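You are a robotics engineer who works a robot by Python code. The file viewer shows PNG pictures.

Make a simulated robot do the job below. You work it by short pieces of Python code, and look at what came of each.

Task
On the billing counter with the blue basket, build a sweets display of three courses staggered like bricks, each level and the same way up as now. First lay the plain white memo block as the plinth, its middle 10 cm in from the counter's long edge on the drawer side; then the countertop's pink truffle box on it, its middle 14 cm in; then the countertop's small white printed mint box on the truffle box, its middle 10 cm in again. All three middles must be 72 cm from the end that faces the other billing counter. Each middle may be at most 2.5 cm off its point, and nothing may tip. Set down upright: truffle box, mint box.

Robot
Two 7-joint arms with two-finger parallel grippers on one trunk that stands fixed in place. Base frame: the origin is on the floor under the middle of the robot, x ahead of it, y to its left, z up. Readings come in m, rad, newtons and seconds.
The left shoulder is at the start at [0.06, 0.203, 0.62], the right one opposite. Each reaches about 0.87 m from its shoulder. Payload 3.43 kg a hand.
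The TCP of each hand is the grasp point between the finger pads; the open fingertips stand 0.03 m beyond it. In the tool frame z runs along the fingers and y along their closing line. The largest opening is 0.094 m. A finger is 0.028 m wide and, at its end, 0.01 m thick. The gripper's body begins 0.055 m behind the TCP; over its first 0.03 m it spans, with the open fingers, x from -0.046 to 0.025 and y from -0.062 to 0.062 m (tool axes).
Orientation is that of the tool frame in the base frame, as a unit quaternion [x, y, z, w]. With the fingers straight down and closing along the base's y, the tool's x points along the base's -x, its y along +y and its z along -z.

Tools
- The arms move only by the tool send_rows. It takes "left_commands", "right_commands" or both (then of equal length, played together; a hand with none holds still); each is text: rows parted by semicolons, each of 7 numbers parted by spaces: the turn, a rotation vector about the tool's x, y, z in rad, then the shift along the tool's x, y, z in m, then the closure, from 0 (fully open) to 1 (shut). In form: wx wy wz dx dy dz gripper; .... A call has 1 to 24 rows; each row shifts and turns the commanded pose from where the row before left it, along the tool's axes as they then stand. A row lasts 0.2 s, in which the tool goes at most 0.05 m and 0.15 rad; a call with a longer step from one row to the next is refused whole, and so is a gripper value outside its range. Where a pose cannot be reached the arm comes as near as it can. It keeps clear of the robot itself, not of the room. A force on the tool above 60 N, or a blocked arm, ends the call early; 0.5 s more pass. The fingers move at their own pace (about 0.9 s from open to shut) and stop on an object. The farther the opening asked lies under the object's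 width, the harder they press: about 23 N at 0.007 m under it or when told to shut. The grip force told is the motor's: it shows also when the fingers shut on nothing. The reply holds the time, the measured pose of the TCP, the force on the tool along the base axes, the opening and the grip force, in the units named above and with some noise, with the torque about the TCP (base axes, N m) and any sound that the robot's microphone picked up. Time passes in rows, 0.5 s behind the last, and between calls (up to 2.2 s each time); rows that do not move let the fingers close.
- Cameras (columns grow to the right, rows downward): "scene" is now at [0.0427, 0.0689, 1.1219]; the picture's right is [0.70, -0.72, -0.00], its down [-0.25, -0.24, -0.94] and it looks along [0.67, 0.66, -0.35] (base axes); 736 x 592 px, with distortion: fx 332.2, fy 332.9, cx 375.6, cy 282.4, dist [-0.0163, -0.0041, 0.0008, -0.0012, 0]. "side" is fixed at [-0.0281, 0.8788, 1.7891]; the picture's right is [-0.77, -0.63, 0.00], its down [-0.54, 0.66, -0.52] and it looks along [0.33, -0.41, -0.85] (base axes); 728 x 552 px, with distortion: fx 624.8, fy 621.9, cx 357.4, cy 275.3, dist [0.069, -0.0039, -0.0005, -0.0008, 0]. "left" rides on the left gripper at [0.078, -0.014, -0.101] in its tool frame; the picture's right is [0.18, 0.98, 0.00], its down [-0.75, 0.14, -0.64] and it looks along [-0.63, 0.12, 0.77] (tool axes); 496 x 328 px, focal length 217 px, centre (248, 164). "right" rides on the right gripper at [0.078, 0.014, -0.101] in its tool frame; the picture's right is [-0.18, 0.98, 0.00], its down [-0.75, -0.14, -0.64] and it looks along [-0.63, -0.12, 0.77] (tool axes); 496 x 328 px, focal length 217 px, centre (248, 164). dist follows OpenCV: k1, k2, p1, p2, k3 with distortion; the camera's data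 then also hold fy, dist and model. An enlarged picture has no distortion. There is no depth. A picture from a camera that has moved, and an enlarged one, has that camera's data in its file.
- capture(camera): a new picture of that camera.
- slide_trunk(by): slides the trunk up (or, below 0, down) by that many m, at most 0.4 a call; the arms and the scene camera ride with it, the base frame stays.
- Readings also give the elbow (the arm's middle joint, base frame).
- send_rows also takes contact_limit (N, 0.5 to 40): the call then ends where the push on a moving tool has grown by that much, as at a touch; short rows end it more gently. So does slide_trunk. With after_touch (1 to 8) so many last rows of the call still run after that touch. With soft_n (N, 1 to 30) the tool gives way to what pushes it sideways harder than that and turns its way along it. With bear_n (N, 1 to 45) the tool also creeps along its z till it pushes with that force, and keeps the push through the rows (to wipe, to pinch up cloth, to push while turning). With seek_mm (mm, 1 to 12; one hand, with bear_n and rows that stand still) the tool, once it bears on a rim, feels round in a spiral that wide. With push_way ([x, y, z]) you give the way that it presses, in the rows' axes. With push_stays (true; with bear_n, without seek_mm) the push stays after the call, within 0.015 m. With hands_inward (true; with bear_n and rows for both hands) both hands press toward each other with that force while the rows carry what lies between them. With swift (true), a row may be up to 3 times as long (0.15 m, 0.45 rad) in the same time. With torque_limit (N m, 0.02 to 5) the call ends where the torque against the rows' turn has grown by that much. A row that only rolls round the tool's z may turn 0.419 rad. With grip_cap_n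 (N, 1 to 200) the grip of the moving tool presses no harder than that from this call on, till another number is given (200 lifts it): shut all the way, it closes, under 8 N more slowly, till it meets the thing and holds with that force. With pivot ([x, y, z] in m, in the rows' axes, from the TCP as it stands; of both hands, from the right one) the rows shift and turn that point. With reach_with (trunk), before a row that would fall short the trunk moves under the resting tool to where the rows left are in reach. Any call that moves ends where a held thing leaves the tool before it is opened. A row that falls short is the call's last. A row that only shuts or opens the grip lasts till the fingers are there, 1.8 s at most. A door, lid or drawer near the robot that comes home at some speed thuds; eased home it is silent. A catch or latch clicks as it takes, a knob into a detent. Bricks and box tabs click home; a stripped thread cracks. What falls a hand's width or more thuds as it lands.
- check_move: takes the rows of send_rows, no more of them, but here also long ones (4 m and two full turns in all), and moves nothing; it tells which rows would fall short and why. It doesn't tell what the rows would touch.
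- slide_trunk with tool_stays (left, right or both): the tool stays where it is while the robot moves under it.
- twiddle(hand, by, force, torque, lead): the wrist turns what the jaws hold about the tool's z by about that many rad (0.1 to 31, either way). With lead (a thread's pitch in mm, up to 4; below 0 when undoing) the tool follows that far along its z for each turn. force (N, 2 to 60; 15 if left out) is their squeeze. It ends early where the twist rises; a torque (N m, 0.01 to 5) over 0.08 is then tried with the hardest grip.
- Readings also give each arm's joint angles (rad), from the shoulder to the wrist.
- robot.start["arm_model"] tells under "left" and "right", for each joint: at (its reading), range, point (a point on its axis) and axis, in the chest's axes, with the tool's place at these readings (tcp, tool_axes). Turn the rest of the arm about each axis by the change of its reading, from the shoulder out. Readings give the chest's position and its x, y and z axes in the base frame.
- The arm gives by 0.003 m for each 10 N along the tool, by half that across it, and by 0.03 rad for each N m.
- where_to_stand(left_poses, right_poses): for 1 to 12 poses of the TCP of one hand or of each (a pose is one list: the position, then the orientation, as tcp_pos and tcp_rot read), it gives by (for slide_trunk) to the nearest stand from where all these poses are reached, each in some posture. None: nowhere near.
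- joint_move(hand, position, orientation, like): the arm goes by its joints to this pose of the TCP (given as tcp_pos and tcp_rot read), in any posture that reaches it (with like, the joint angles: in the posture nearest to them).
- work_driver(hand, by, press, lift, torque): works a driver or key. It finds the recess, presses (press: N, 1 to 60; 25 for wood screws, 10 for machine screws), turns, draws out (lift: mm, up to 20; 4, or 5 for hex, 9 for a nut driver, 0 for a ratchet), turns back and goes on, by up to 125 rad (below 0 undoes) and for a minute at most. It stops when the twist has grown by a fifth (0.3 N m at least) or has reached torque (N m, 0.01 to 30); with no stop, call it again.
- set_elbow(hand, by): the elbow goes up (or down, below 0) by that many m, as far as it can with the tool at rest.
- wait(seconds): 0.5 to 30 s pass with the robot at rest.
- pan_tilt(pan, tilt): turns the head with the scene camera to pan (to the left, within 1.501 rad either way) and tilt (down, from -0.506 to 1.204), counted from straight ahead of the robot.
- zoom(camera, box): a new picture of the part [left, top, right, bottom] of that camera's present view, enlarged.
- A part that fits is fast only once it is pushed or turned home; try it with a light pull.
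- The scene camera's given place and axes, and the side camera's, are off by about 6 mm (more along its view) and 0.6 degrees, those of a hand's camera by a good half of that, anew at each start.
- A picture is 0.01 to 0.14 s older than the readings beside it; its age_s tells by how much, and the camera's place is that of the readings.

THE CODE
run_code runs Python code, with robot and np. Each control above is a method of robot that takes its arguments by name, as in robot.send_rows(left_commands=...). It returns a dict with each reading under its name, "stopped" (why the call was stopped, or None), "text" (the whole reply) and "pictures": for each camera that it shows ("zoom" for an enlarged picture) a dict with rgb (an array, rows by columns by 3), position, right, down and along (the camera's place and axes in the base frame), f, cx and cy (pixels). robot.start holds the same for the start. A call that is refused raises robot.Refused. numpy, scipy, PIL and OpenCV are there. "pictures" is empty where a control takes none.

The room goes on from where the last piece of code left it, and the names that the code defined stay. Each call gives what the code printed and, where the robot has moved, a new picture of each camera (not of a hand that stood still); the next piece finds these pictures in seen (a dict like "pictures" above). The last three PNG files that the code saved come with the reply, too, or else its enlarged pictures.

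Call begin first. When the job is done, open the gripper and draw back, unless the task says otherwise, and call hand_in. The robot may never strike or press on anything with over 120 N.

Request:
begin()

```text
The code runs in /workdir/runs/start0.
t: 0.0
left_tcp_pos: [0.424, 0.2032, 0.8849]
left_tcp_rot: [0.001, 1.0, 0.001, -0.001]
left_contact_force: [-1.2, 0.7, -0.1]
left_ft_torque: [0.02, 0.0, -0.01]
left_opening: 0.0938
left_grasp_force: 0.1
left_joint angles: [-0.478, 0.185, -0.075, 1.14, -0.33, 1.939, 0.302]
left_elbow: [0.1497, 0.2764, 0.9448]
right_tcp_pos: [0.424, -0.2028, 0.8569]
right_tcp_rot: [0.0, 1.0, 0.0, 0.0]
right_contact_force: [-0.2, 0.0, 0.2]
right_ft_torque: [-0.03, 0.02, 0.0]
right_opening: 0.094
right_grasp_force: 0.1
right_joint angles: [-0.375, 0.143, 0.026, 1.281, -0.339, 1.843, 0.33]
right_elbow: [0.1404, -0.2837, 0.947]
trunk travel left (down, up): [-0.175, 0.075]
chest position: [0.001, -0.0001, 0.6181]
chest axes: [[1.0, 0.0, -0.0019], [0.0, 1.0, 0.0], [0.0019, 0.0, 1.0]]
head pan, tilt: [0.773, 0.356]
at 0 s; pictures: scene, right, left, side
```

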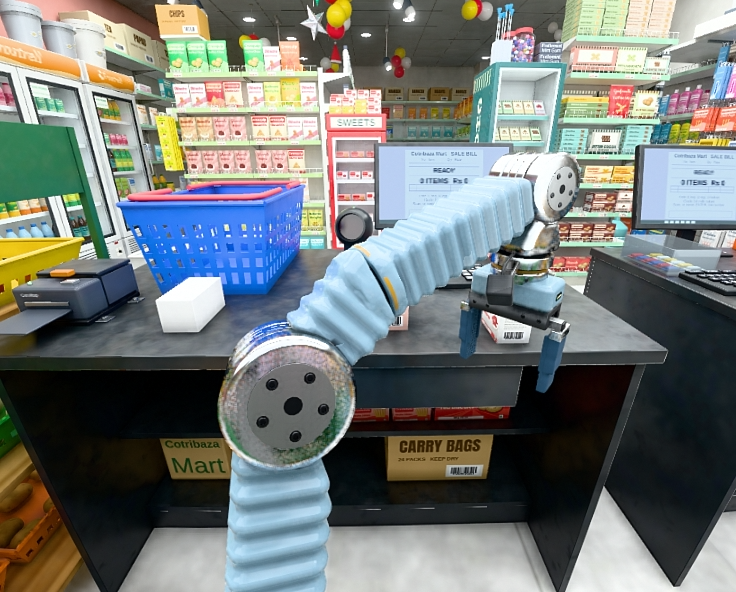

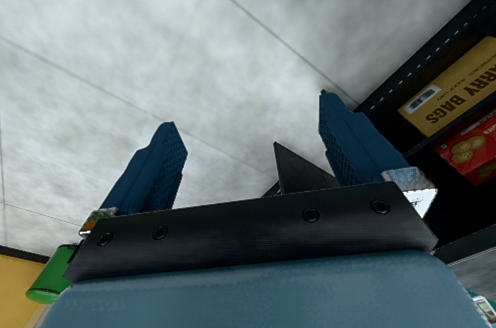

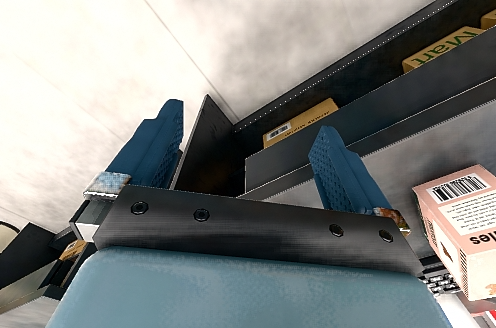

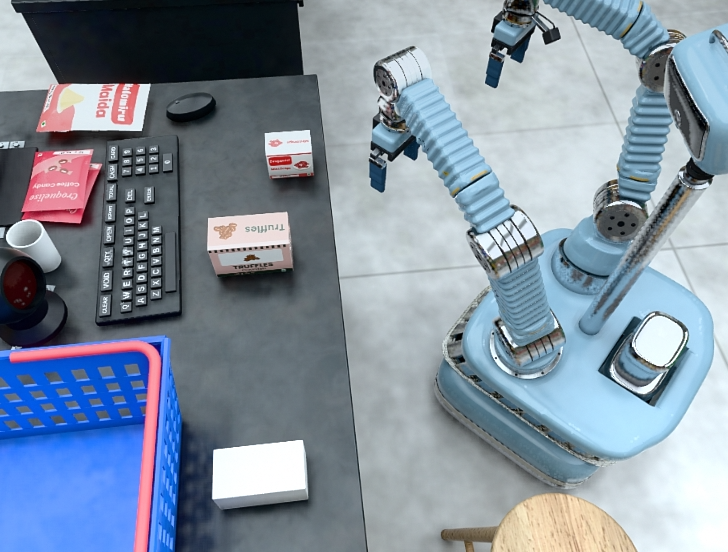

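```python
import numpy as np
print(robot.start.keys())
for k,v in robot.start['pictures'].items():
    print(k,{a:(b if a!='rgb' else b.shape) for a,b in v.items()})
print(robot.start['arm_model'])
z1=robot.zoom(camera='side',box=[170,90,350,300])
z2=robot.zoom(camera='side',box=[180,400,400,552])
z3=robot.zoom(camera='scene',box=[0,220,300,400])
print({a:(b if a!='rgb' else b.shape) for a,b in z1['pictures']['zoom'].items()})
```

```text
dict_keys(['stopped', 'text', 't', 'left_tcp_pos', 'left_tcp_rot', 'left_contact_force', 'left_ft_torque', 'left_opening', 'left_grasp_force', 'left_joint angles', 'left_elbow', 'right_tcp_pos', 'right_tcp_rot', 'right_contact_force', 'right_ft_torque', 'right_opening', 'right_grasp_force', 'right_joint angles', 'right_elbow', 'trunk travel left (down, up)', 'chest position', 'chest axes', 'head pan, tilt', 'pictures', 'arm_model'])
scene {'position': array([0.0427, 0.0689, 1.1219]), 'right': array([ 0.6989, -0.7153, -0.0013]), 'down': array([-0.2514, -0.2438, -0.9367]), 'along': array([ 0.6696,  0.655 , -0.3502]), 'f': 332.2, 'cx': 375.6, 'cy': 282.4, 'fy': 332.9, 'dist': array([-0.0163, -0.0041,  0.0008, -0.0012,  0.    ]), 'model': 'radial', 'age_s': 0.018, 'rgb': (592, 736, 3)}
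right {'position': array([ 0.3473, -0.189 ,  0.9582]), 'right': array([1.845e-01, 9.828e-01, 7.000e-04]), 'down': array([ 0.7541, -0.142 ,  0.6411]), 'along': array([ 0.6303, -0.1177, -0.7675]), 'f': 216.6, 'cx': 248.0, 'cy': 164.0, 'age_s': 0.036, 'rgb': (328, 496, 3)}
left {'position': array([0.3468, 0.1886, 0.986 ]), 'right': array([-1.828e-01,  9.831e-01,  6.000e-04]), 'down': array([0.7548, 0.14  , 0.6409]), 'along': array([ 0.63  ,  0.1177, -0.7676]), 'f': 216.6, 'cx': 248.0, 'cy': 164.0, 'age_s': 0.043, 'rgb': (328, 496, 3)}
side {'position': array([-0.0281,  0.8788,  1.7891]), 'right': array([-0.7742, -0.633 ,  0.    ]), 'down': array([-0.5389,  0.6591, -0.5246]), 'along': array([ 0.3321, -0.4061, -0.8513]), 'f': 624.8, 'cx': 357.4, 'cy': 275.3, 'fy': 621.9, 'dist': array([ 0.069 , -0.0039, -0.0005, -0.0008,  0.    ]), 'model': 'radial', 'age_s': 0.079, 'rgb': (552, 728, 3)}
{'left': {'at': [-0.47805, 0.185, -0.07505, 1.13987, -0.33039, 1.93924, 0.30212], 'range': [[-2.25147, 2.25147], [-1.46608, 2.05949], [-2.56563, 2.56563], [0.03491, 2.56563], [-2.86234, 2.86234], [-2.00713, 2.00713], [-3.00197, 3.00197]], 'point': [[0.0591, 0.1473, -0.1509], [0.0588, 0.2028, 0.0012], [0.0754, 0.2293, 0.0993], [0.1472, 0.2757, 0.3267], [0.229, 0.2626, 0.3957], [0.4206, 0.2028, 0.4739], [0.4208, 0.2028, 0.4039]], 'axis': [[-0.0018, 0.3429, 0.9394], [0.4606, 0.8341, -0.3036], [-0.1614, -0.2576, -0.9527], [0.3939, 0.8683, -0.3015], [-0.8896, 0.2775, -0.3628], [0.2975, 0.9547, 0.0008], [-0.0029, 0.0001, 1.0]], 'slides': [False, False, False, False, False, False, False], 'tcp': [0.4212, 0.2028, 0.2689], 'tool_axes': [[-1.0, 0.0, -0.0029], [0.0, 1.0, -0.0001], [0.0029, -0.0001, -1.0]]}, 'right': {'at': [-0.37472, 0.14347, 0.02705, 1.28055, -0.33807, 1.84324, 0.33039], 'range': [[-2.25147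, 2.25147], [-1.46608, 2.05949], [-2.56563, 2.56563], [0.03491, 2.56563], [-2.86234, 2.86234], [-2.00713, 2.00713], [-3.00197, 3.00197]], 'point': [[0.0591, -0.1473, -0.1509], [0.0588, -0.2028, 0.0012], [0.0723, -0.2327, 0.0988], [0.1371, -0.2874, 0.3265], [0.2244, -0.2702, 0.3872], [0.4205, -0.2029, 0.4457], [0.4207, -0.2028, 0.3757]], 'axis': [[0.0018, 0.3429, -0.9394], [-0.3666, 0.8742, 0.3184], [0.1312, -0.2902, 0.9479], [-0.3914, 0.8634, 0.3185], [0.9103, 0.3124, 0.2717], [-0.3244, 0.9459, -0.0008], [0.0028, 0.0001, -1.0]], 'slides': [False, False, False, False, False, False, False], 'tcp': [0.4211, -0.2028, 0.2407], 'tool_axes': [[-1.0, 0.0, -0.0028], [0.0, 1.0, 0.0001], [0.0028, 0.0001, -1.0]]}}
{'position': array([-0.0281,  0.8788,  1.7891]), 'right': array([-0.7742, -0.633 ,  0.    ]), 'down': array([-0.5389,  0.6591, -0.5246]), 'along': array([ 0.3321, -0.4061, -0.8513]), 'f': 1635.7, 'cx': 617.0, 'cy': 484.2, 'age_s': 0.079, 'rgb': (549, 728, 3)}
at 0 s; pictures: 002_zoom.png, 003_zoom.png, 004_zoom.png
```

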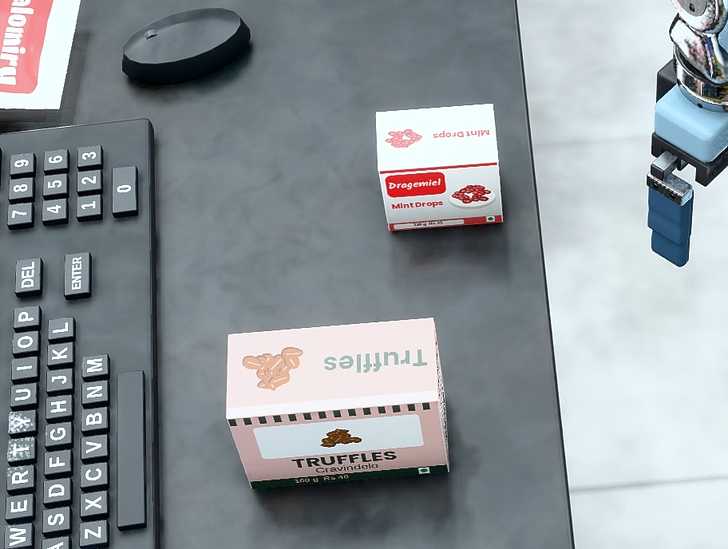

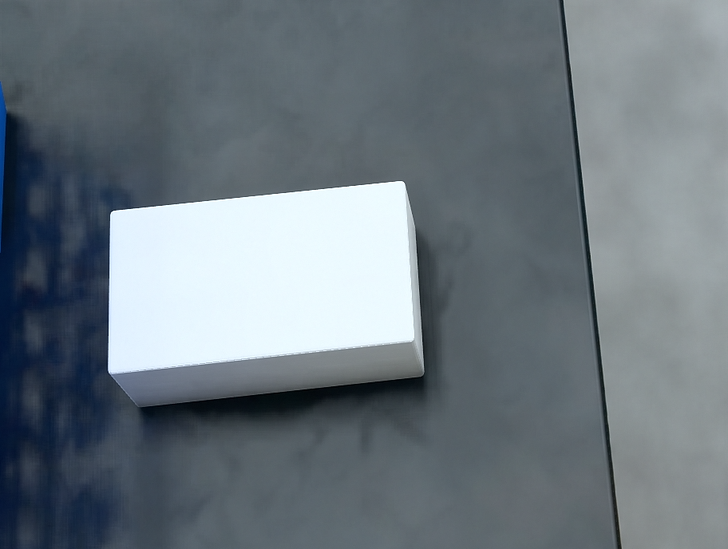

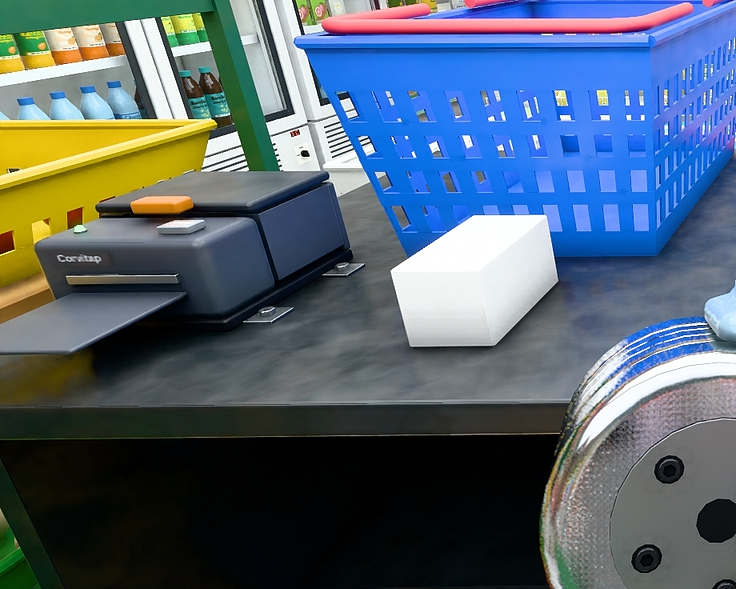

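```python
import cv2
from PIL import Image, ImageDraw
from scipy.spatial.transform import Rotation as R
def ray(c,uv):
    uv=np.array(uv,float)
    fy=c.get('fy',c['f'])
    if 'dist' in c and c['dist'] is not None:
        K=np.array([[c['f'],0,c['cx']],[0,fy,c['cy']],[0,0,1.]])
        x,y=cv2.undistortPoints(uv.reshape(1,1,2),K,np.array(c['dist'],float)).ravel()
    else:
        x,y=(uv[0]-c['cx'])/c['f'],(uv[1]-c['cy'])/fy
    d=np.array(c['along'])+x*np.array(c['right'])+y*np.array(c['down'])
    return np.array(c['position'],float),d/np.linalg.norm(d)
def onz(c,uv,z):
    o,d=ray(c,uv); return o+d*(z-o[2])/d[2]
def tri(*obs):
    A=np.zeros((3,3));b=np.zeros(3);rs=[]
    for c,uv in obs:
        o,d=ray(c,uv);M=np.eye(3)-np.outer(d,d);A+=M;b+=M@o;rs.append((o,M))
    p=np.linalg.solve(A,b)
    return p,[round(float(np.linalg.norm(M@(p-o))),4) for o,M in rs]
def proj(c,P):
    P=np.atleast_2d(P)-np.array(c['position'])
    x=P@np.array(c['right']);y=P@np.array(c['down']);z=P@np.array(c['along'])
    x=x/z;y=y/z
    if 'dist' in c and c['dist'] is not None:
        k1,k2,p1,p2,k3=c['dist'];r2=x*x+y*y;q=1+k1*r2+k2*r2**2+k3*r2**3
        x,y=x*q+2*p1*x*y+p2*(r2+2*x*x),y*q+p1*(r2+2*y*y)+2*p2*x*y
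    return np.c_[x*c['f']+c['cx'],y*c.get('fy',c['f'])+c['cy']]
np.set_printoptions(precision=4,suppress=True)
S0=robot.start['pictures']
Z1=z1['pictures']['zoom'];Z2=z2['pictures']['zoom'];Z3=z3['pictures']['zoom']
print(tri((S0['scene'],(667,350)),(S0['side'],(316,75))))
# memo top corners
print(tri((Z3,(391,270)),(Z2,(414,342))))
print(tri((Z3,(478,271)),(Z2,(404,181))))
print(tri((Z3,(546,215)),(Z2,(111,211))))
print(tri((Z3,(473,215)),(Z2,(108,373))))
print(tri((Z3,(410,347)),(Z2,(424,376))))
Z4=robot.zoom(camera='scene',box=[460,220,700,410])['pictures']['zoom']
Z5=robot.zoom(camera='side',box=[200,20,380,160])['pictures']['zoom']
```

```text
(array([0.7737, 0.0482, 0.8017]), [0.0, 0.0])
(array([0.1609, 0.7639, 0.8735]), [0.0002, 0.0002])
(array([0.2099, 0.7149, 0.8728]), [0.0008, 0.0008])
(array([0.3004, 0.8069, 0.874 ]), [0.001, 0.001])
(array([0.2518, 0.8556, 0.8742]), [0.0006, 0.0006])
(array([0.161 , 0.7637, 0.805 ]), [0.0004, 0.0004])
at 0 s; pictures: 005_zoom.png, 006_zoom.png
```

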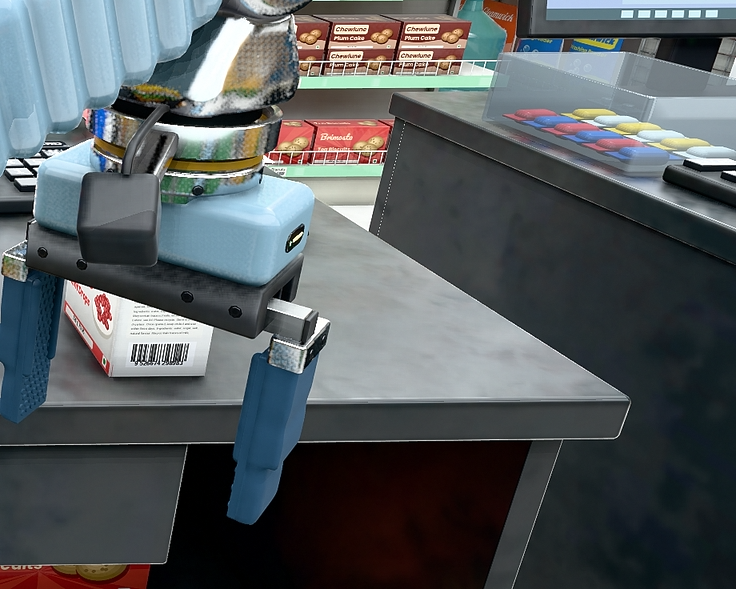

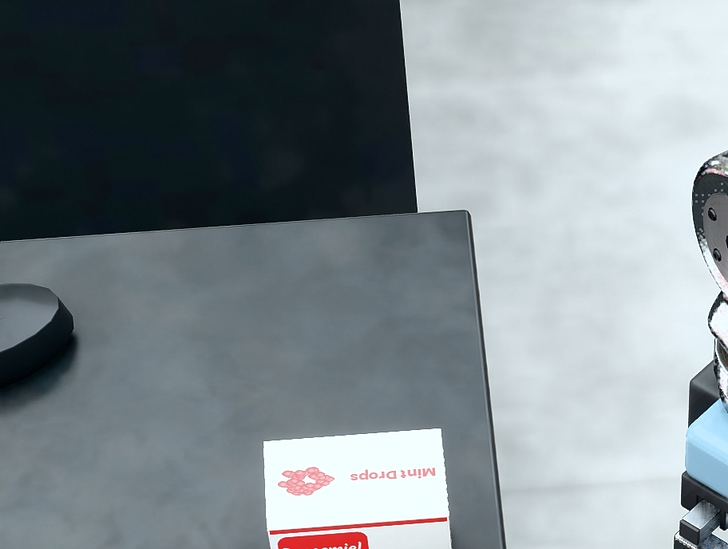

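```python
print(tri((Z4,(630,400)),(Z5,(469,210))))
for z in (0.80,0.805):
    print('z',z)
    print('side edge',[onz(S0['side'],p,z)[:2] for p in [(316,75),(339,280),(367,550)]])
    print('side edge Z',onz(Z5,(469,210),z),onz(Z5,(505,547),z),onz(Z1,(516,1),z),onz(Z1,(573,547),z),onz(Z2,(562,1),z),onz(Z2,(617,547),z))
    print('end side',onz(Z5,(1,241),z),onz(S0['side'],(1,91),z))
    print('scene edge',onz(Z4,(630,400),z),onz(Z4,(320,400),z),onz(Z3,(1,406),z),onz(Z3,(560,401),z))
    print('scene end',onz(Z4,(320,202),z))
    print('mint bottom',onz(Z1,(388,231),z),onz(Z1,(502,222),z), onz(Z4,(112,376),z),onz(Z4,(205,375),z))
    print('truffle bottom',onz(Z1,(252,489),z),onz(Z1,(449,472),z))
print(tri((Z4,(112,376)),(Z1,(502,222))))
for z in (0.86,0.87,0.88,0.89,0.90):
    print(z,'mint top',[onz(Z1,p,z)[:2] for p in [(378,172),(498,162),(492,104),(376,112)]])
    print(z,'truf top',[onz(Z1,p,z)[:2] for p in [(226,419),(438,402),(434,318),(228,334)]])
```

```text
(array([0.7729, 0.0467, 0.8024]), [0.0009, 0.0009])
z 0.8
side edge [array([0.7751, 0.0467]), array([0.3776, 0.4365]), array([0.0498, 0.7614])]
side edge Z [0.7756 0.0436 0.8   ] [0.5888 0.2281 0.8   ] [0.7377 0.0809 0.8   ] [0.349  0.4659 0.8   ] [0.2293 0.5832 0.8   ] [0.0487 0.7635 0.8   ]
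end side [0.968  0.2349 0.8   ] [1.2674 0.5329 0.8   ]
scene edge [0.7764 0.0472 0.8   ] [0.6467 0.1805 0.8   ] [-0.0718  0.89    0.8   ] [0.2158 0.6039 0.8   ]
scene end [1.0127 0.2841 0.8   ]
mint bottom [0.6448 0.34   0.8   ] [0.5816 0.2764 0.8   ] [0.586  0.2826 0.8   ] [0.6279 0.2412 0.8   ]
truffle bottom [0.5556 0.5739 0.8   ] [0.457  0.4749 0.8   ]
z 0.805
side edge [array([0.771 , 0.0509]), array([0.3756, 0.4387]), array([0.0494, 0.762 ])]
side edge Z [0.7716 0.0479 0.805 ] [0.5857 0.2314 0.805 ] [0.7338 0.0849 0.805 ] [0.3471 0.468  0.805 ] [0.228  0.5847 0.805 ] [0.0483 0.7641 0.805 ]
end side [0.963  0.2381 0.805 ] [1.2608 0.5346 0.805 ]
scene edge [0.765  0.0475 0.805 ] [0.6373 0.1788 0.805 ] [-0.0701  0.8773  0.805 ] [0.2131 0.5956 0.805 ]
scene end [0.9977 0.2807 0.805 ]
mint bottom [0.6414 0.3427 0.805 ] [0.5785 0.2795 0.805 ] [0.5776 0.2792 0.805 ] [0.6188 0.2385 0.805 ]
truffle bottom [0.5526 0.5754 0.805 ] [0.4546 0.477  0.805 ]
(array([0.5785, 0.2794, 0.8047]), [0.0002, 0.0002])
0.86 mint top [array([0.6498, 0.3353]), array([0.5862, 0.2703]), array([0.6299, 0.228 ]), array([0.6939, 0.2913])]
0.86 truf top [array([0.5746, 0.5643]), array([0.4719, 0.4621]), array([0.5232, 0.4105]), array([0.6263, 0.5131])]
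0.87 mint top [array([0.6425, 0.3412]), array([0.5796, 0.2768]), array([0.6228, 0.235 ]), array([0.6861, 0.2976])]
0.87 truf top [array([0.5681, 0.5677]), array([0.4665, 0.4666]), array([0.5172, 0.4155]), array([0.6193, 0.5171])]
0.88 mint top [array([0.6352, 0.347 ]), array([0.573 , 0.2834]), array([0.6157, 0.242 ]), array([0.6784, 0.304 ])]
0.88 truf top [array([0.5616, 0.5711]), array([0.4611, 0.4711]), array([0.5113, 0.4205]), array([0.6122, 0.521 ])]
0.89 mint top [array([0.6279, 0.3529]), array([0.5664, 0.2899]), array([0.6086, 0.249 ]), array([0.6706, 0.3103])]
0.89 truf top [array([0.5551, 0.5745]), array([0.4557, 0.4756]), array([0.5054, 0.4256]), array([0.6052, 0.5249])]
0.9 mint top [array([0.6206, 0.3587]), array([0.5598, 0.2965]), array([0.6015, 0.256 ]), array([0.6628, 0.3166])]
0.9 truf top [array([0.5486, 0.5779]), array([0.4503, 0.4801]), array([0.4994, 0.4306]), array([0.5982, 0.5289])]
at 0 s; pictures: none, as the robot has not moved
```

```python
C0=np.array([0.772,0.047,0]);a=np.radians(135.23)
U=np.array([np.cos(a),np.sin(a),0]);V=np.array([np.sin(a),-np.cos(a),0]);UP=np.array([0,0,1.])
def W(s,d,z): return C0+s*U+d*V+z*UP
def L(p): p=np.array(p)-C0; return np.array([p@U,p@V,p[2]])
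p,e=tri((Z3,(651,35)),(S0['side'],(168,337)));print('basket rim corner',L(p),e)
print('basket foot',L(onz(Z3,(655,256),0.803)))
print('keyboard',L(onz(S0['side'],(181,316),0.82)),L(onz(S0['side'],(178,137),0.82)))
print('printer',L(onz(Z3,(365,265),0.803)),L(onz(Z3,(294,310),0.803)))
print('memo',[L(x) for x in [(0.1609,0.7639,0.8735),(0.2099,0.7149,0.8728),(0.3004,0.8069,0.874),(0.2518,0.8556,0.8742)]])
print('truf',[L(onz(Z1,p,0.892)) for p in [(226,419),(438,402),(434,318),(228,334)]])
print('mint',[L(onz(Z1,p,0.877)) for p in [(378,172),(498,162),(492,104),(376,112)]])
def ori(th,yaw=0,flip=False):
    th=np.radians(th);Rz=R.from_rotvec([0,0,np.radians(yaw)]).as_matrix()
    v=Rz@V;u=Rz@U
    z=v*np.sin(th)-UP*np.cos(th);y=u*(-1 if flip else 1);x=np.cross(y,z)
    return R.from_matrix(np.c_[x,y,z])
def pose(p,r): return [float(x) for x in list(p)+list(r.as_quat())]
for th in (25,35,45):
    for name,pts in dict(memo=[(0.904,0.144,0.852),(0.904,0.144,0.92)],truf=[(0.493,0.151,0.87),(0.493,0.151,1.0),(0.72,0.14,1.0)],mint=[(0.27,0.072,0.855),(0.27,0.072,1.05),(0.72,0.10,1.05)]).items():
        r=robot.where_to_stand(left_poses=[pose(W(*q),ori(th)) for q in pts])
        print(th,name,r['text'])
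```

```text
basket rim corner [0.7622 0.2385 1.0359] [0.0001, 0.0001]
basket foot [0.7964 0.2749 0.803 ]
keyboard [0.6112 0.2792 0.82  ] [0.1821 0.3022 0.82  ]
printer [1.0885 0.2562 0.803 ] [1.0867 0.1526 0.803 ]
memo [array([0.9387, 0.0786, 0.8735]), array([0.8694, 0.0783, 0.8728]), array([0.87  , 0.2074, 0.874 ]), array([0.9388, 0.2077, 0.8742])]
truf [array([0.5269, 0.2213, 0.892 ]), array([0.5278, 0.0814, 0.892 ]), array([0.4575, 0.0809, 0.892 ]), array([0.4566, 0.2214, 0.892 ])]
mint [array([0.3056, 0.1169, 0.877 ]), array([0.3049, 0.0277, 0.877 ]), array([0.2453, 0.0284, 0.877 ]), array([0.2444, 0.1168, 0.877 ])]
25 memo by: None
25 truf by: None
25 mint by: None
35 memo by: None
35 truf by: None
35 mint by: None
45 memo by: None
45 truf by: None
45 mint by: None
at 0 s; pictures: scene, side
```

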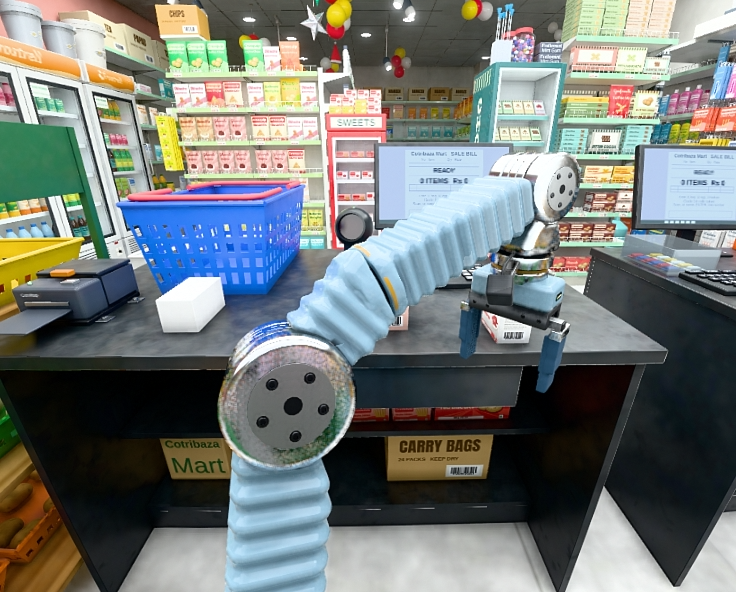

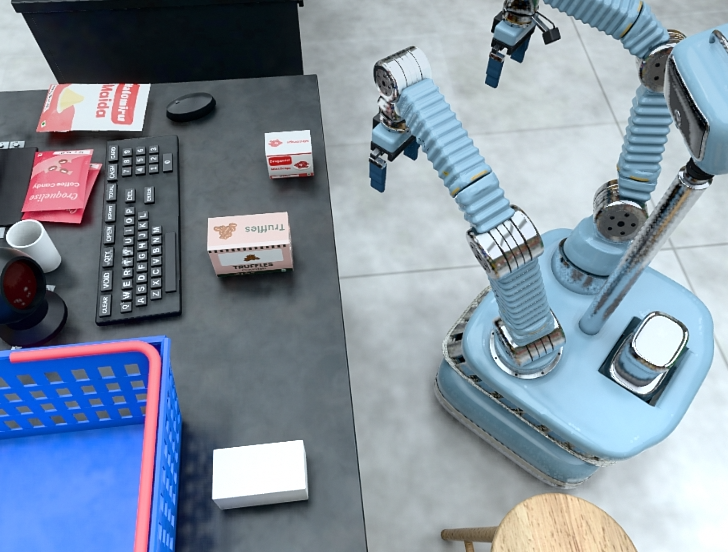

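```python
from scipy.optimize import least_squares
AM=robot.start['arm_model']
def fk(q,hand='left',chest=np.array([0.001,0,0.693]),allp=False):
    m=AM[hand];Rm=np.eye(3);t=np.zeros(3);pts=[]
    for i in range(7):
        ax=np.array(m['axis'][i]);ax=ax/np.linalg.norm(ax);p=np.array(m['point'][i])
        pts.append(Rm@p+t)
        Ri=R.from_rotvec(ax*(q[i]-m['at'][i])).as_matrix()
        t=t+Rm@(p-Ri@p);Rm=Rm@Ri
    CA=np.array(robot.start['chest axes']).T
    P=CA@(Rm@np.array(m['tcp'])+t)+chest;O=CA@Rm@np.array(m['tool_axes']).T
    if allp: return P,O,np.array(pts)@CA.T+chest
    return P,O
print(fk(AM['left']['at'],chest=np.array(robot.start['chest position'])))
def ik(p,r,q0=None,hand='left',chest=np.array([0.001,0,0.693])):
    m=AM[hand];rg=np.array(m['range']);q0=np.array(m['at']) if q0 is None else np.array(q0)
    def f(q):
        P,O=fk(q,hand,chest)
        return np.r_[(P-p),0.3*(R.from_matrix(O)*r.inv()).as_rotvec(),0.002*(q-q0)]
    s=least_squares(f,np.clip(q0,rg[:,0]+.03,rg[:,1]-.03),bounds=(rg[:,0]+.02,rg[:,1]-.02))
    return s.x,np.linalg.norm(s.fun[:6])
for th in (35,45,55,65):
    for name,q in [('memo',(0.904,0.144,0.852)),('memo up',(0.904,0.144,0.90)),('truf',(0.493,0.151,0.87)),('truf up',(0.493,0.151,0.97)),('truf t',(0.72,0.14,0.97)),('mint',(0.27,0.072,0.855)),('mint up',(0.27,0.072,0.95)),('mint t',(0.72,0.1,1.04))]:
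        x,e=ik(W(*q),ori(th))
        print(th,name,np.round(x,2),round(e,4),robot.where_to_stand(left_poses=[pose(W(*q),ori(th))])['text'])
```

```text
(array([0.4227, 0.2027, 0.8862]), array([[-1.    , -0.    ,  0.001 ],
       [ 0.    ,  1.    , -0.0001],
       [-0.001 , -0.0001, -1.    ]]))
35 memo [-0.94 -0.64 -1.24  1.09 -1.01  1.3  -0.03] 0.0 by: None
35 memo up [-1.08 -0.6  -1.24  0.86 -1.05  1.45 -0.09] 0.0001 by: None
35 truf [-0.13  0.14 -0.4   1.36 -0.61  1.03  0.61] 0.0 by: 0.0
35 truf up [-0.11  0.25 -0.36  0.9  -0.53  1.36  0.43] 0.0 by: None
35 truf t [ 0.12  0.02 -0.63  0.99 -0.22  1.27 -0.07] 0.0 by: None
35 mint [-0.42  0.47 -0.32  1.18 -0.72  1.21  1.03] 0.0 by: None
35 mint up [-0.41  0.59 -0.32  0.68 -0.64  1.52  0.79] 0.0 by: None
35 mint t [ 0.12  0.04 -0.58  0.72 -0.24  1.54 -0.08] 0.0001 by: None
45 memo [-0.74 -0.65 -1.17  1.29 -0.95  1.01  0.  ] 0.0 by: 0.0
45 memo up [-0.81 -0.6  -1.15  1.12 -0.93  1.15 -0.05] 0.0 by: None
45 truf [-0.17  0.06 -0.39  1.54 -0.87  0.86  0.82] 0.0 by: 0.0
45 truf up [-0.2   0.12 -0.36  1.17 -0.73  1.12  0.6 ] 0.0 by: None
45 truf t [-0.1  -0.15 -0.67  1.24 -0.46  1.02  0.09] 0.0 by: None
45 mint [-0.47  0.41 -0.31  1.35 -0.95  1.09  1.22] 0.0 by: 0.0
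45 mint up [-0.5   0.47 -0.32  0.98 -0.84  1.32  0.97] 0.0 by: None
45 mint t [-0.16 -0.18 -0.57  1.04 -0.56  1.28  0.1 ] 0.0 by: None
55 memo [-0.59 -0.68 -1.12  1.45 -0.96  0.75  0.04] 0.0 by: 0.0
55 memo up [-0.63 -0.64 -1.08  1.31 -0.91  0.87 -0.01] 0.0 by: 0.0
55 truf [-0.18  0.   -0.37  1.7  -1.19  0.73  1.12] 0.0001 by: 0.0
55 truf up [-0.23  0.03 -0.33  1.38 -0.98  0.95  0.81] 0.0 by: 0.0
55 truf t [-0.13 -0.28 -0.61  1.44 -0.69  0.8   0.26] 0.0 by: 0.0
55 mint [-0.47  0.38 -0.27  1.5  -1.23  1.04  1.45] 0.0001 by: 0.0
55 mint up [-0.53  0.4  -0.3   1.19 -1.08  1.19  1.17] 0.0 by: None
55 mint t [-0.19 -0.32 -0.48  1.27 -0.76  1.06  0.26] 0.0 by: None
65 memo [-0.49 -0.7  -1.13  1.59 -0.96  0.46  0.06] 0.0001 by: 0.0
65 memo up [-0.52 -0.68 -1.05  1.47 -0.93  0.6   0.03] 0.0 by: 0.0
65 truf [-0.19 -0.03 -0.38  1.84 -1.6   0.67  1.49] 0.0001 by: 0.0
65 truf up [-0.23 -0.04 -0.31  1.55 -1.28  0.81  1.07] 0.0001 by: 0.0
65 truf t [-0.06 -0.35 -0.55  1.61 -0.88  0.56  0.43] 0.0001 by: 0.0
65 mint [-0.43  0.36 -0.19  1.62 -1.52  1.06  1.69] 0.0001 by: 0.0
65 mint up [-0.52  0.35 -0.24  1.36 -1.35  1.14  1.38] 0.0001 by: 0.0
65 mint t [-0.16 -0.42 -0.43  1.47 -0.93  0.84  0.4 ] 0.0 by: 0.0
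at 0 s; pictures: scene, side
```

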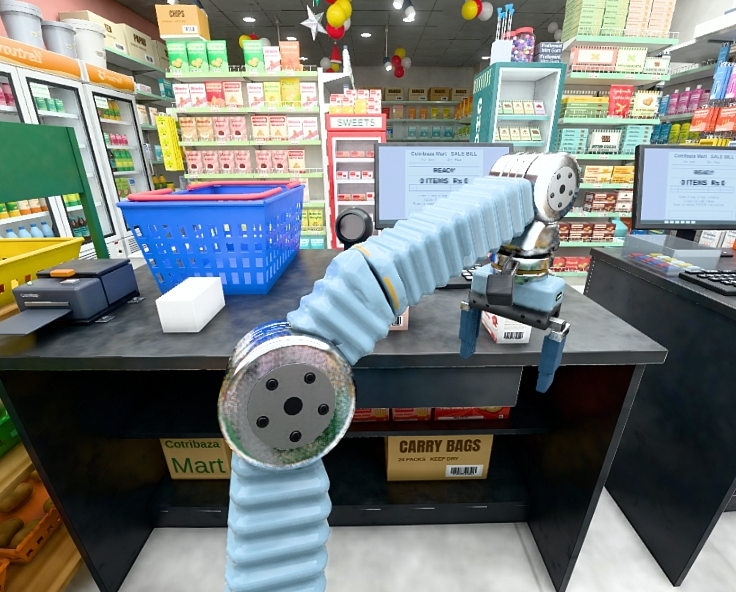

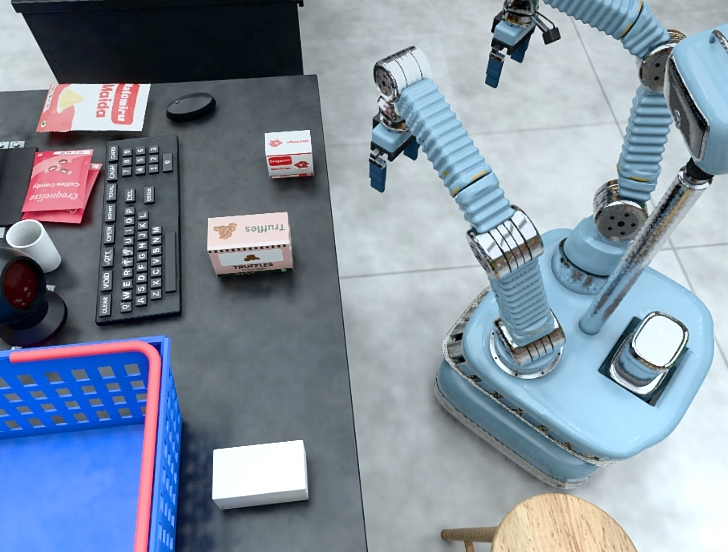

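```python
last=robot.slide_trunk(by=0.073)
print(last['text'])
def cur():
    return np.array(last['left_tcp_pos']),R.from_quat(last['left_tcp_rot'])
def rows_to(p0,r0,p1,r1,g,step=0.03,astep=0.1):
    dr=(r0.inv()*r1).as_rotvec();dp=p1-p0
    n=max(1,int(np.ceil(max(np.linalg.norm(dp)/step,np.linalg.norm(dr)/astep))))
    rows=[];r=r0
    for i in range(n):
        rows.append(list(dr/n)+list(r.inv().apply(dp/n))+[g]);r=r*R.from_rotvec(dr/n)
    return rows
def txt(rows): return '; '.join(' '.join('%.5f'%x for x in r) for r in rows)
def plan(wps,g,step=0.03,astep=0.1):
    p,r=cur();rows=[]
    for p1,r1 in wps:
        rows+=rows_to(p,r,p1,r1,g,step,astep);p,r=p1,r1
    return rows
def rep():
    p,r=cur();M=r.as_matrix()
    print('t',last['t'],'stopped',last['stopped'],'sdz',L(p),'tilt %.1f'%np.degrees(np.arctan2(M[:,2]@V,-M[2,2])),'yaw %.1f'%np.degrees(np.arctan2(-M[:,1]@V,M[:,1]@U)),'roll %.1f'%np.degrees(np.arcsin(M[2,1])),'F',last['left_contact_force'],'T',last['left_ft_torque'],'open',last['left_opening'],'grip',last['left_grasp_force'],'q',last['left_joint angles'],'elbow',L(last['left_elbow']),'chest',last['chest position'])
    for l in last['text'].split('\n'):
        if not l.startswith(('t:','left_','right_','trunk','chest','head')): print('  >',l)
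def go(wps,g,step=0.03,astep=0.1,hold=0,**kw):
    global last
    rows=plan(wps,g,step,astep)+[[0]*6+[g]]*hold
    assert len(rows)<=24,len(rows)
    last=robot.send_rows(left_commands=txt(rows),**kw);rep();return last
def chk(wps,g=0):
    print(robot.check_move(left_commands=txt(plan(wps,g,0.05,0.15)))['text'])
rep()
chk([(W(0.49,-0.03,0.98),ori(40)),(W(0.72,0.02,0.98),ori(40)),(W(0.904,0.06,0.94),ori(40))])
```

```text
t: 1.5
left_tcp_pos: [0.4251, 0.2019, 0.9583]
left_tcp_rot: [0.001, 1.0, 0.001, -0.001]
left_contact_force: [-0.6, 0.1, 0.8]
left_ft_torque: [0.0, -0.01, 0.0]
left_opening: 0.0938
left_grasp_force: 0.0
left_joint angles: [-0.469, 0.185, -0.065, 1.141, -0.332, 1.939, 0.304]
left_elbow: [0.1493, 0.2776, 1.0188]
right_tcp_pos: [0.4239, -0.2025, 0.9295]
right_tcp_rot: [0.0, 1.0, 0.0, 0.0]
right_contact_force: [-0.4, 0.0, -0.3]
right_ft_torque: [-0.01, 0.0, 0.03]
right_opening: 0.094
right_grasp_force: 0.0
right_joint angles: [-0.389, 0.143, 0.01, 1.281, -0.335, 1.843, 0.328]
right_elbow: [0.14, -0.2884, 1.0187]
trunk travel left (down, up): [-0.248, 0.002]
chest position: [0.0024, -0.0001, 0.6916]
chest axes: [[1.0, 0.0, -0.002], [0.0, 1.0, 0.0], [0.002, 0.0, 1.0]]
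head pan, tilt: [0.773, 0.356]
t 1.5 stopped None sdz [ 0.3554 -0.1343  0.9583] tilt 0.0 yaw -45.3 roll 0.1 F [-0.6, 0.1, 0.8] T [0.0, -0.01, 0.0] open 0.0938 grip 0.0 q [-0.469, 0.185, -0.065, 1.141, -0.332, 1.939, 0.304] elbow [ 0.6045 -0.2748  1.0188] chest [0.0024, -0.0001, 0.6916]
every row is in reach
at 2 s; pictures: scene, right, left, side
```

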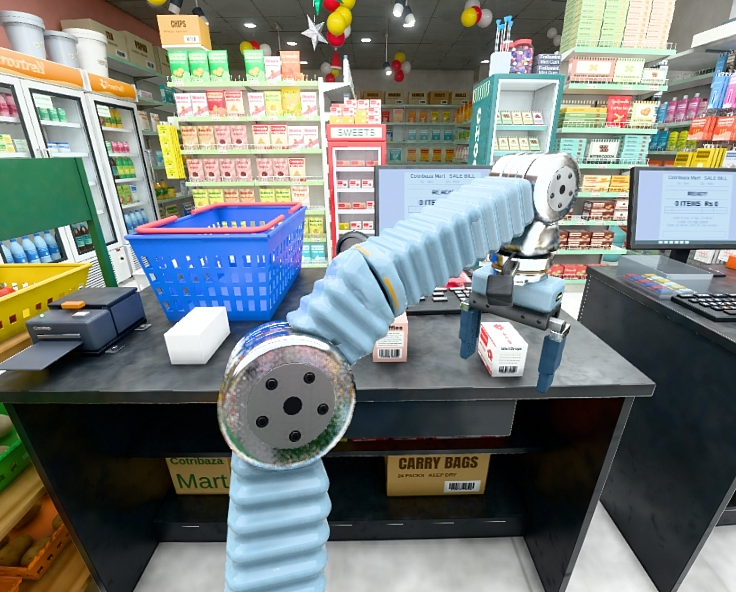

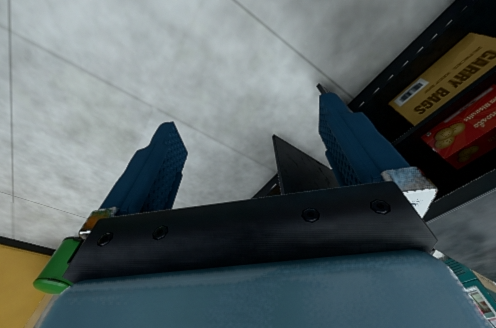

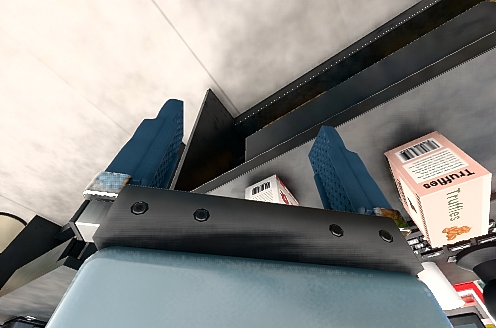

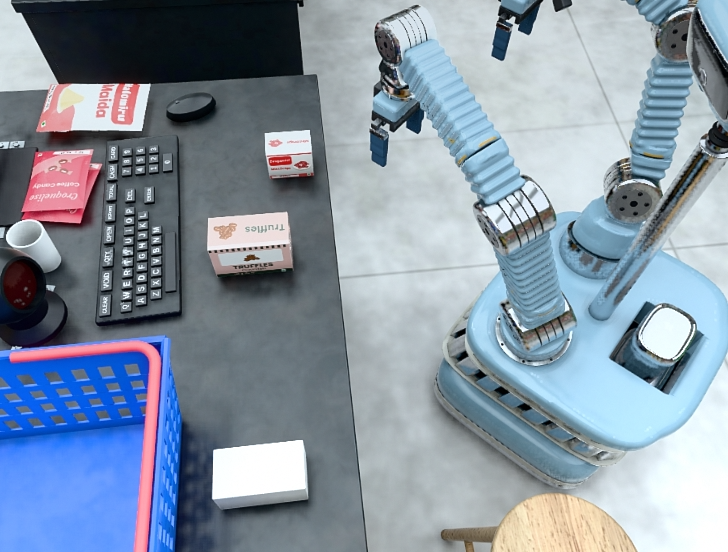

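```python
views=[dict(seen)]
chk([(W(0.17,-0.06,0.93),ori(35))])
go([(W(0.17,-0.06,0.93),ori(35))],0,hold=1)
```

```text
every row is in reach
t 4.6 stopped None sdz [ 0.1724 -0.0592  0.9324] tilt 34.7 yaw -0.1 roll 0.2 F [0.1, 0.5, 0.5] T [-0.02, 0.0, 0.0] open 0.0938 grip 0.0 q [-0.651, 0.658, -0.218, 0.78, -0.752, 1.621, 1.112] elbow [ 0.4454 -0.2875  0.9736] chest [0.0026, -0.0005, 0.6917]
  > left joints allow a turn about the tool's z of: [4.189, -1.92]
at 5 s; pictures: scene, left, side
```

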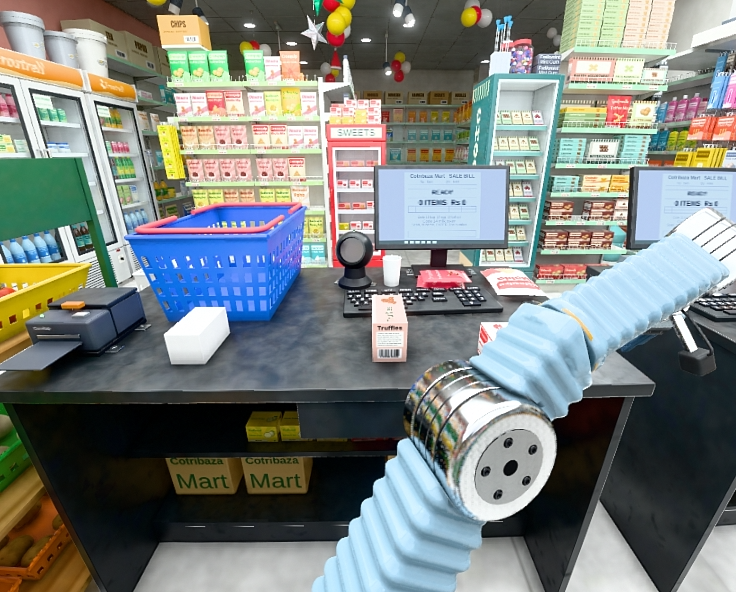

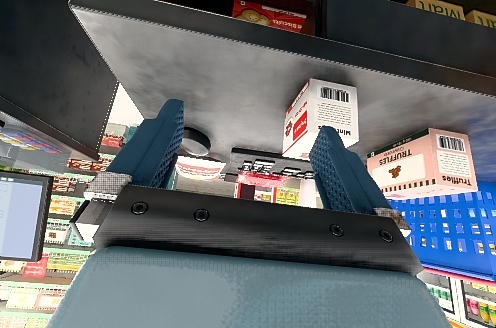

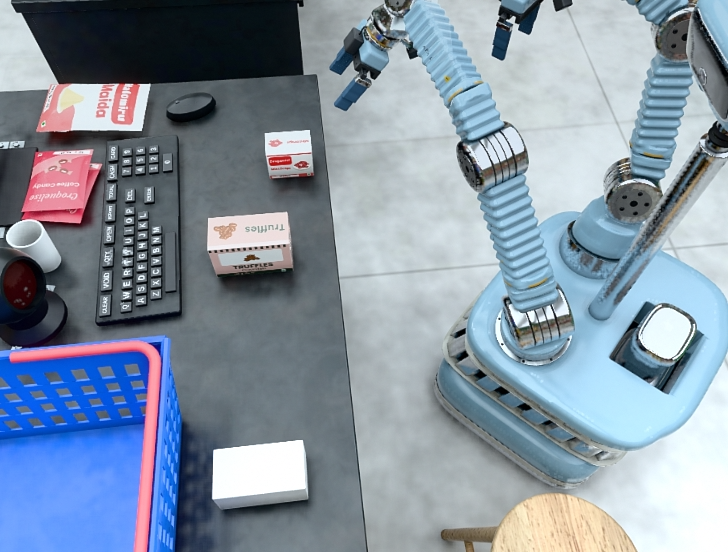

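```python
views.append(dict(seen))
H1=robot.zoom(camera='left',box=[40,0,160,80])['pictures']['zoom']
H2=robot.zoom(camera='left',box=[270,50,490,200])['pictures']['zoom']
Z6=robot.zoom(camera='side',box=[310,20,430,120])['pictures']['zoom']
print(proj(H1,W(0,0,0.803)))
p,r=cur()
print(proj(Z6,[p+r.apply([0,y,0.03]) for y in (0.052,-0.052)]))
print(proj(seen['left'],[p+r.apply([0,y,0.03]) for y in (0.047,-0.047)]))
```

```text
[[113.2183  55.5806]]
[[215.573  483.974 ]
 [190.0038 286.1043]]
[[312.4849 140.5359]
 [178.2075 118.4831]]
at 5 s; pictures: 056_zoom.png, 057_zoom.png, 058_zoom.png
```

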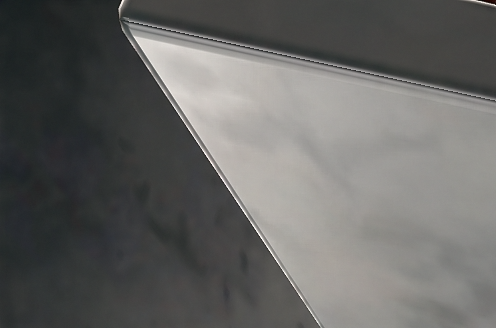

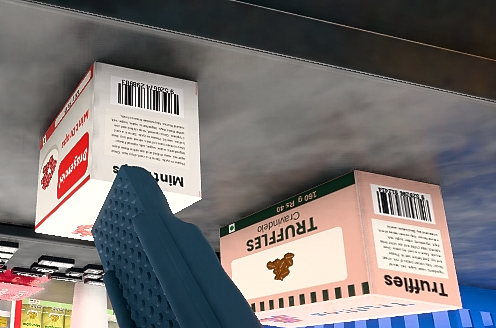

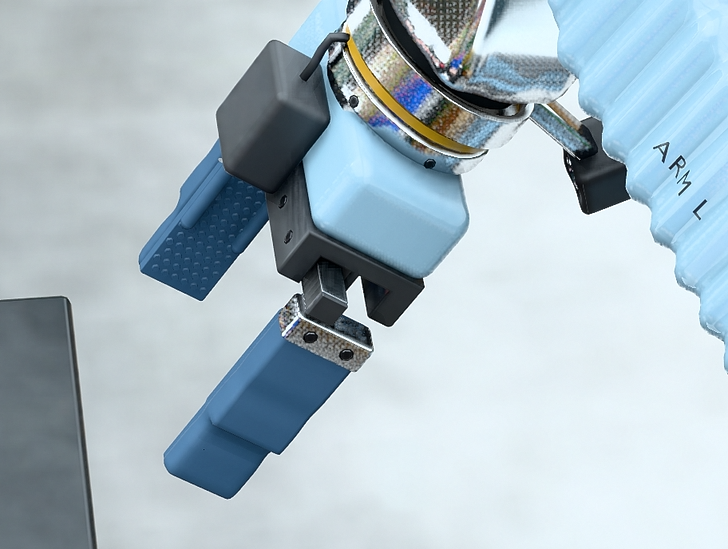

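```python
print(L(onz(H1,(120,24),0.803)),L(onz(H1,(120,24),0.80)))
go([(W(0.38,-0.09,0.94),ori(30))],0,hold=1)
views.append(dict(seen))
H3=robot.zoom(camera='left',box=[90,10,250,130])['pictures']['zoom']
H4=robot.zoom(camera='left',box=[270,60,450,200])['pictures']['zoom']
```

```text
[ 0.0068 -0.009   0.803 ] [ 0.004 -0.006  0.8  ]
t 7.0 stopped None sdz [ 0.3791 -0.0877  0.9391] tilt 30.2 yaw 0.4 roll -0.3 F [-0.3, -0.2, -0.2] T [-0.01, 0.01, 0.02] open 0.0938 grip 0.1 q [-0.731, -0.007, -0.222, 1.543, -0.813, 1.59, 1.211] elbow [ 0.6669 -0.2966  1.018 ] chest [0.0022, -0.0001, 0.6917]
  > left joints allow a turn about the tool's z of: [4.189, -1.745]
at 7 s; pictures: scene, left, side, 060_zoom.png, 061_zoom.png
```

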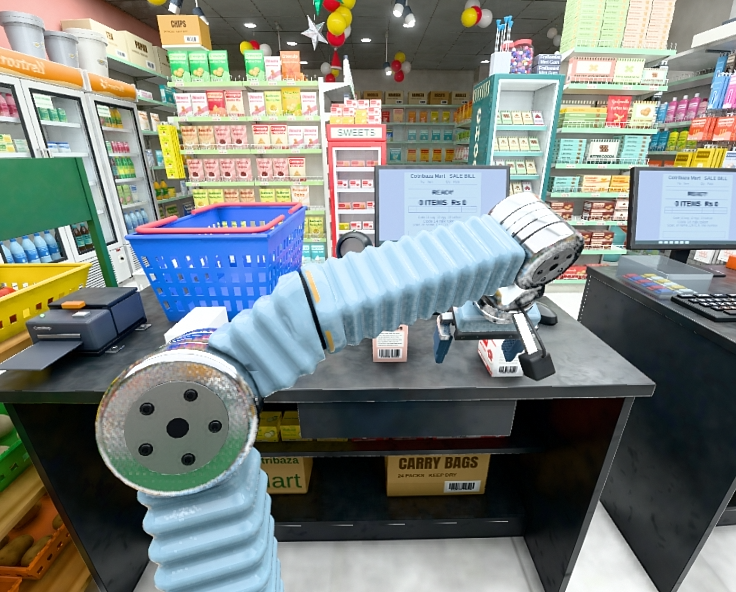

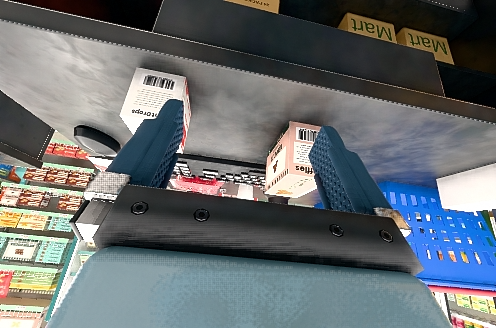

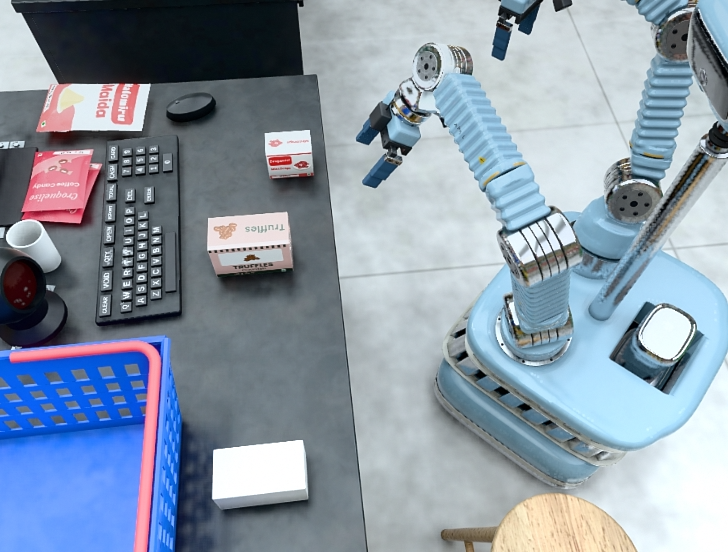

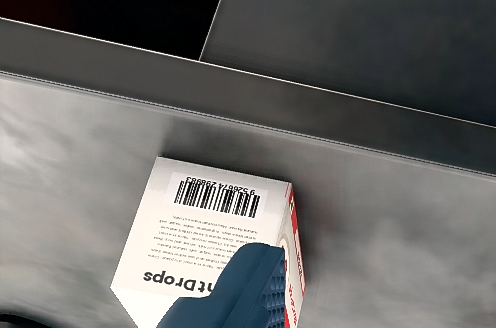

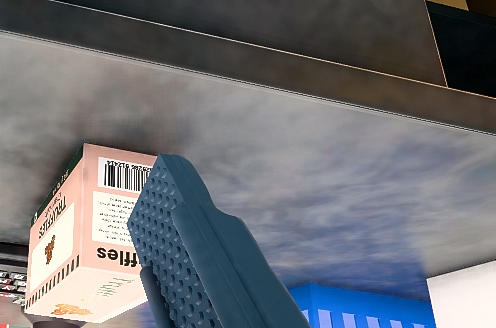

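```python
def T(*o):
    p,e=tri(*o);return L(p),e
print('mint b lo-s',T((H2,(95,62)),(H3,(158,157))))
print('mint b hi-s',T((H2,(197,81)),(H3,(291,182))))
print('mint t lo-s',T((H2,(90,180)),(H3,(110,288))))
print('truf b lo-s',T((H2,(355,170)),(H4,(84,143))))
print('truf t lo-s',T((H2,(370,293)),(H4,(79,265))))
for z in (0.80,0.803):
    print(L(onz(H3,(1,72),z)),L(onz(H3,(495,177),z)),L(onz(H4,(1,32),z)),L(onz(H4,(495,131),z)))
chk([(W(0.80,-0.05,0.94),ori(35))])
go([(W(0.80,-0.05,0.94),ori(35))],0,hold=1)
views.append(dict(seen))
H5=robot.zoom(camera='left',box=[270,60,450,200])['pictures']['zoom']
Z7=robot.zoom(camera='side',box=[200,370,470,552])['pictures']['zoom']
```

```text
mint b lo-s (array([0.2446, 0.0252, 0.7996]), [0.0006, 0.0006])
mint b hi-s (array([0.3033, 0.0256, 0.7988]), [0.0005, 0.0005])
mint t lo-s (array([0.2438, 0.0251, 0.8684]), [0.0002, 0.0002])
truf b lo-s (array([0.4618, 0.0828, 0.7985]), [0.0005, 0.0005])
truf t lo-s (array([0.4617, 0.0837, 0.8862]), [0.0004, 0.0004])
[ 0.1959 -0.0074  0.8   ] [ 0.3937 -0.0049  0.8   ] [ 0.3867 -0.0048  0.8   ] [ 0.6753 -0.0057  0.8   ]
[ 0.1985 -0.0106  0.803 ] [ 0.3933 -0.0081  0.803 ] [ 0.3864 -0.0081  0.803 ] [ 0.6704 -0.0089  0.803 ]
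every row is in reach
t 11.0 stopped None sdz [ 0.798  -0.0517  0.9365] tilt 34.8 yaw -0.3 roll 0.1 F [-0.1, 0.5, 0.1] T [-0.01, 0.0, -0.02] open 0.0938 grip 0.1 q [-0.559, -0.843, -0.349, 1.639, -1.124, 1.726, 0.435] elbow [ 0.9003 -0.3731  0.885 ] chest [0.0002, 0.0006, 0.6934]
  > left joints allow a turn about the tool's z of: [3.491, -4.014]
at 11 s; pictures: scene, left, side, 065_zoom.png, 066_zoom.png
```

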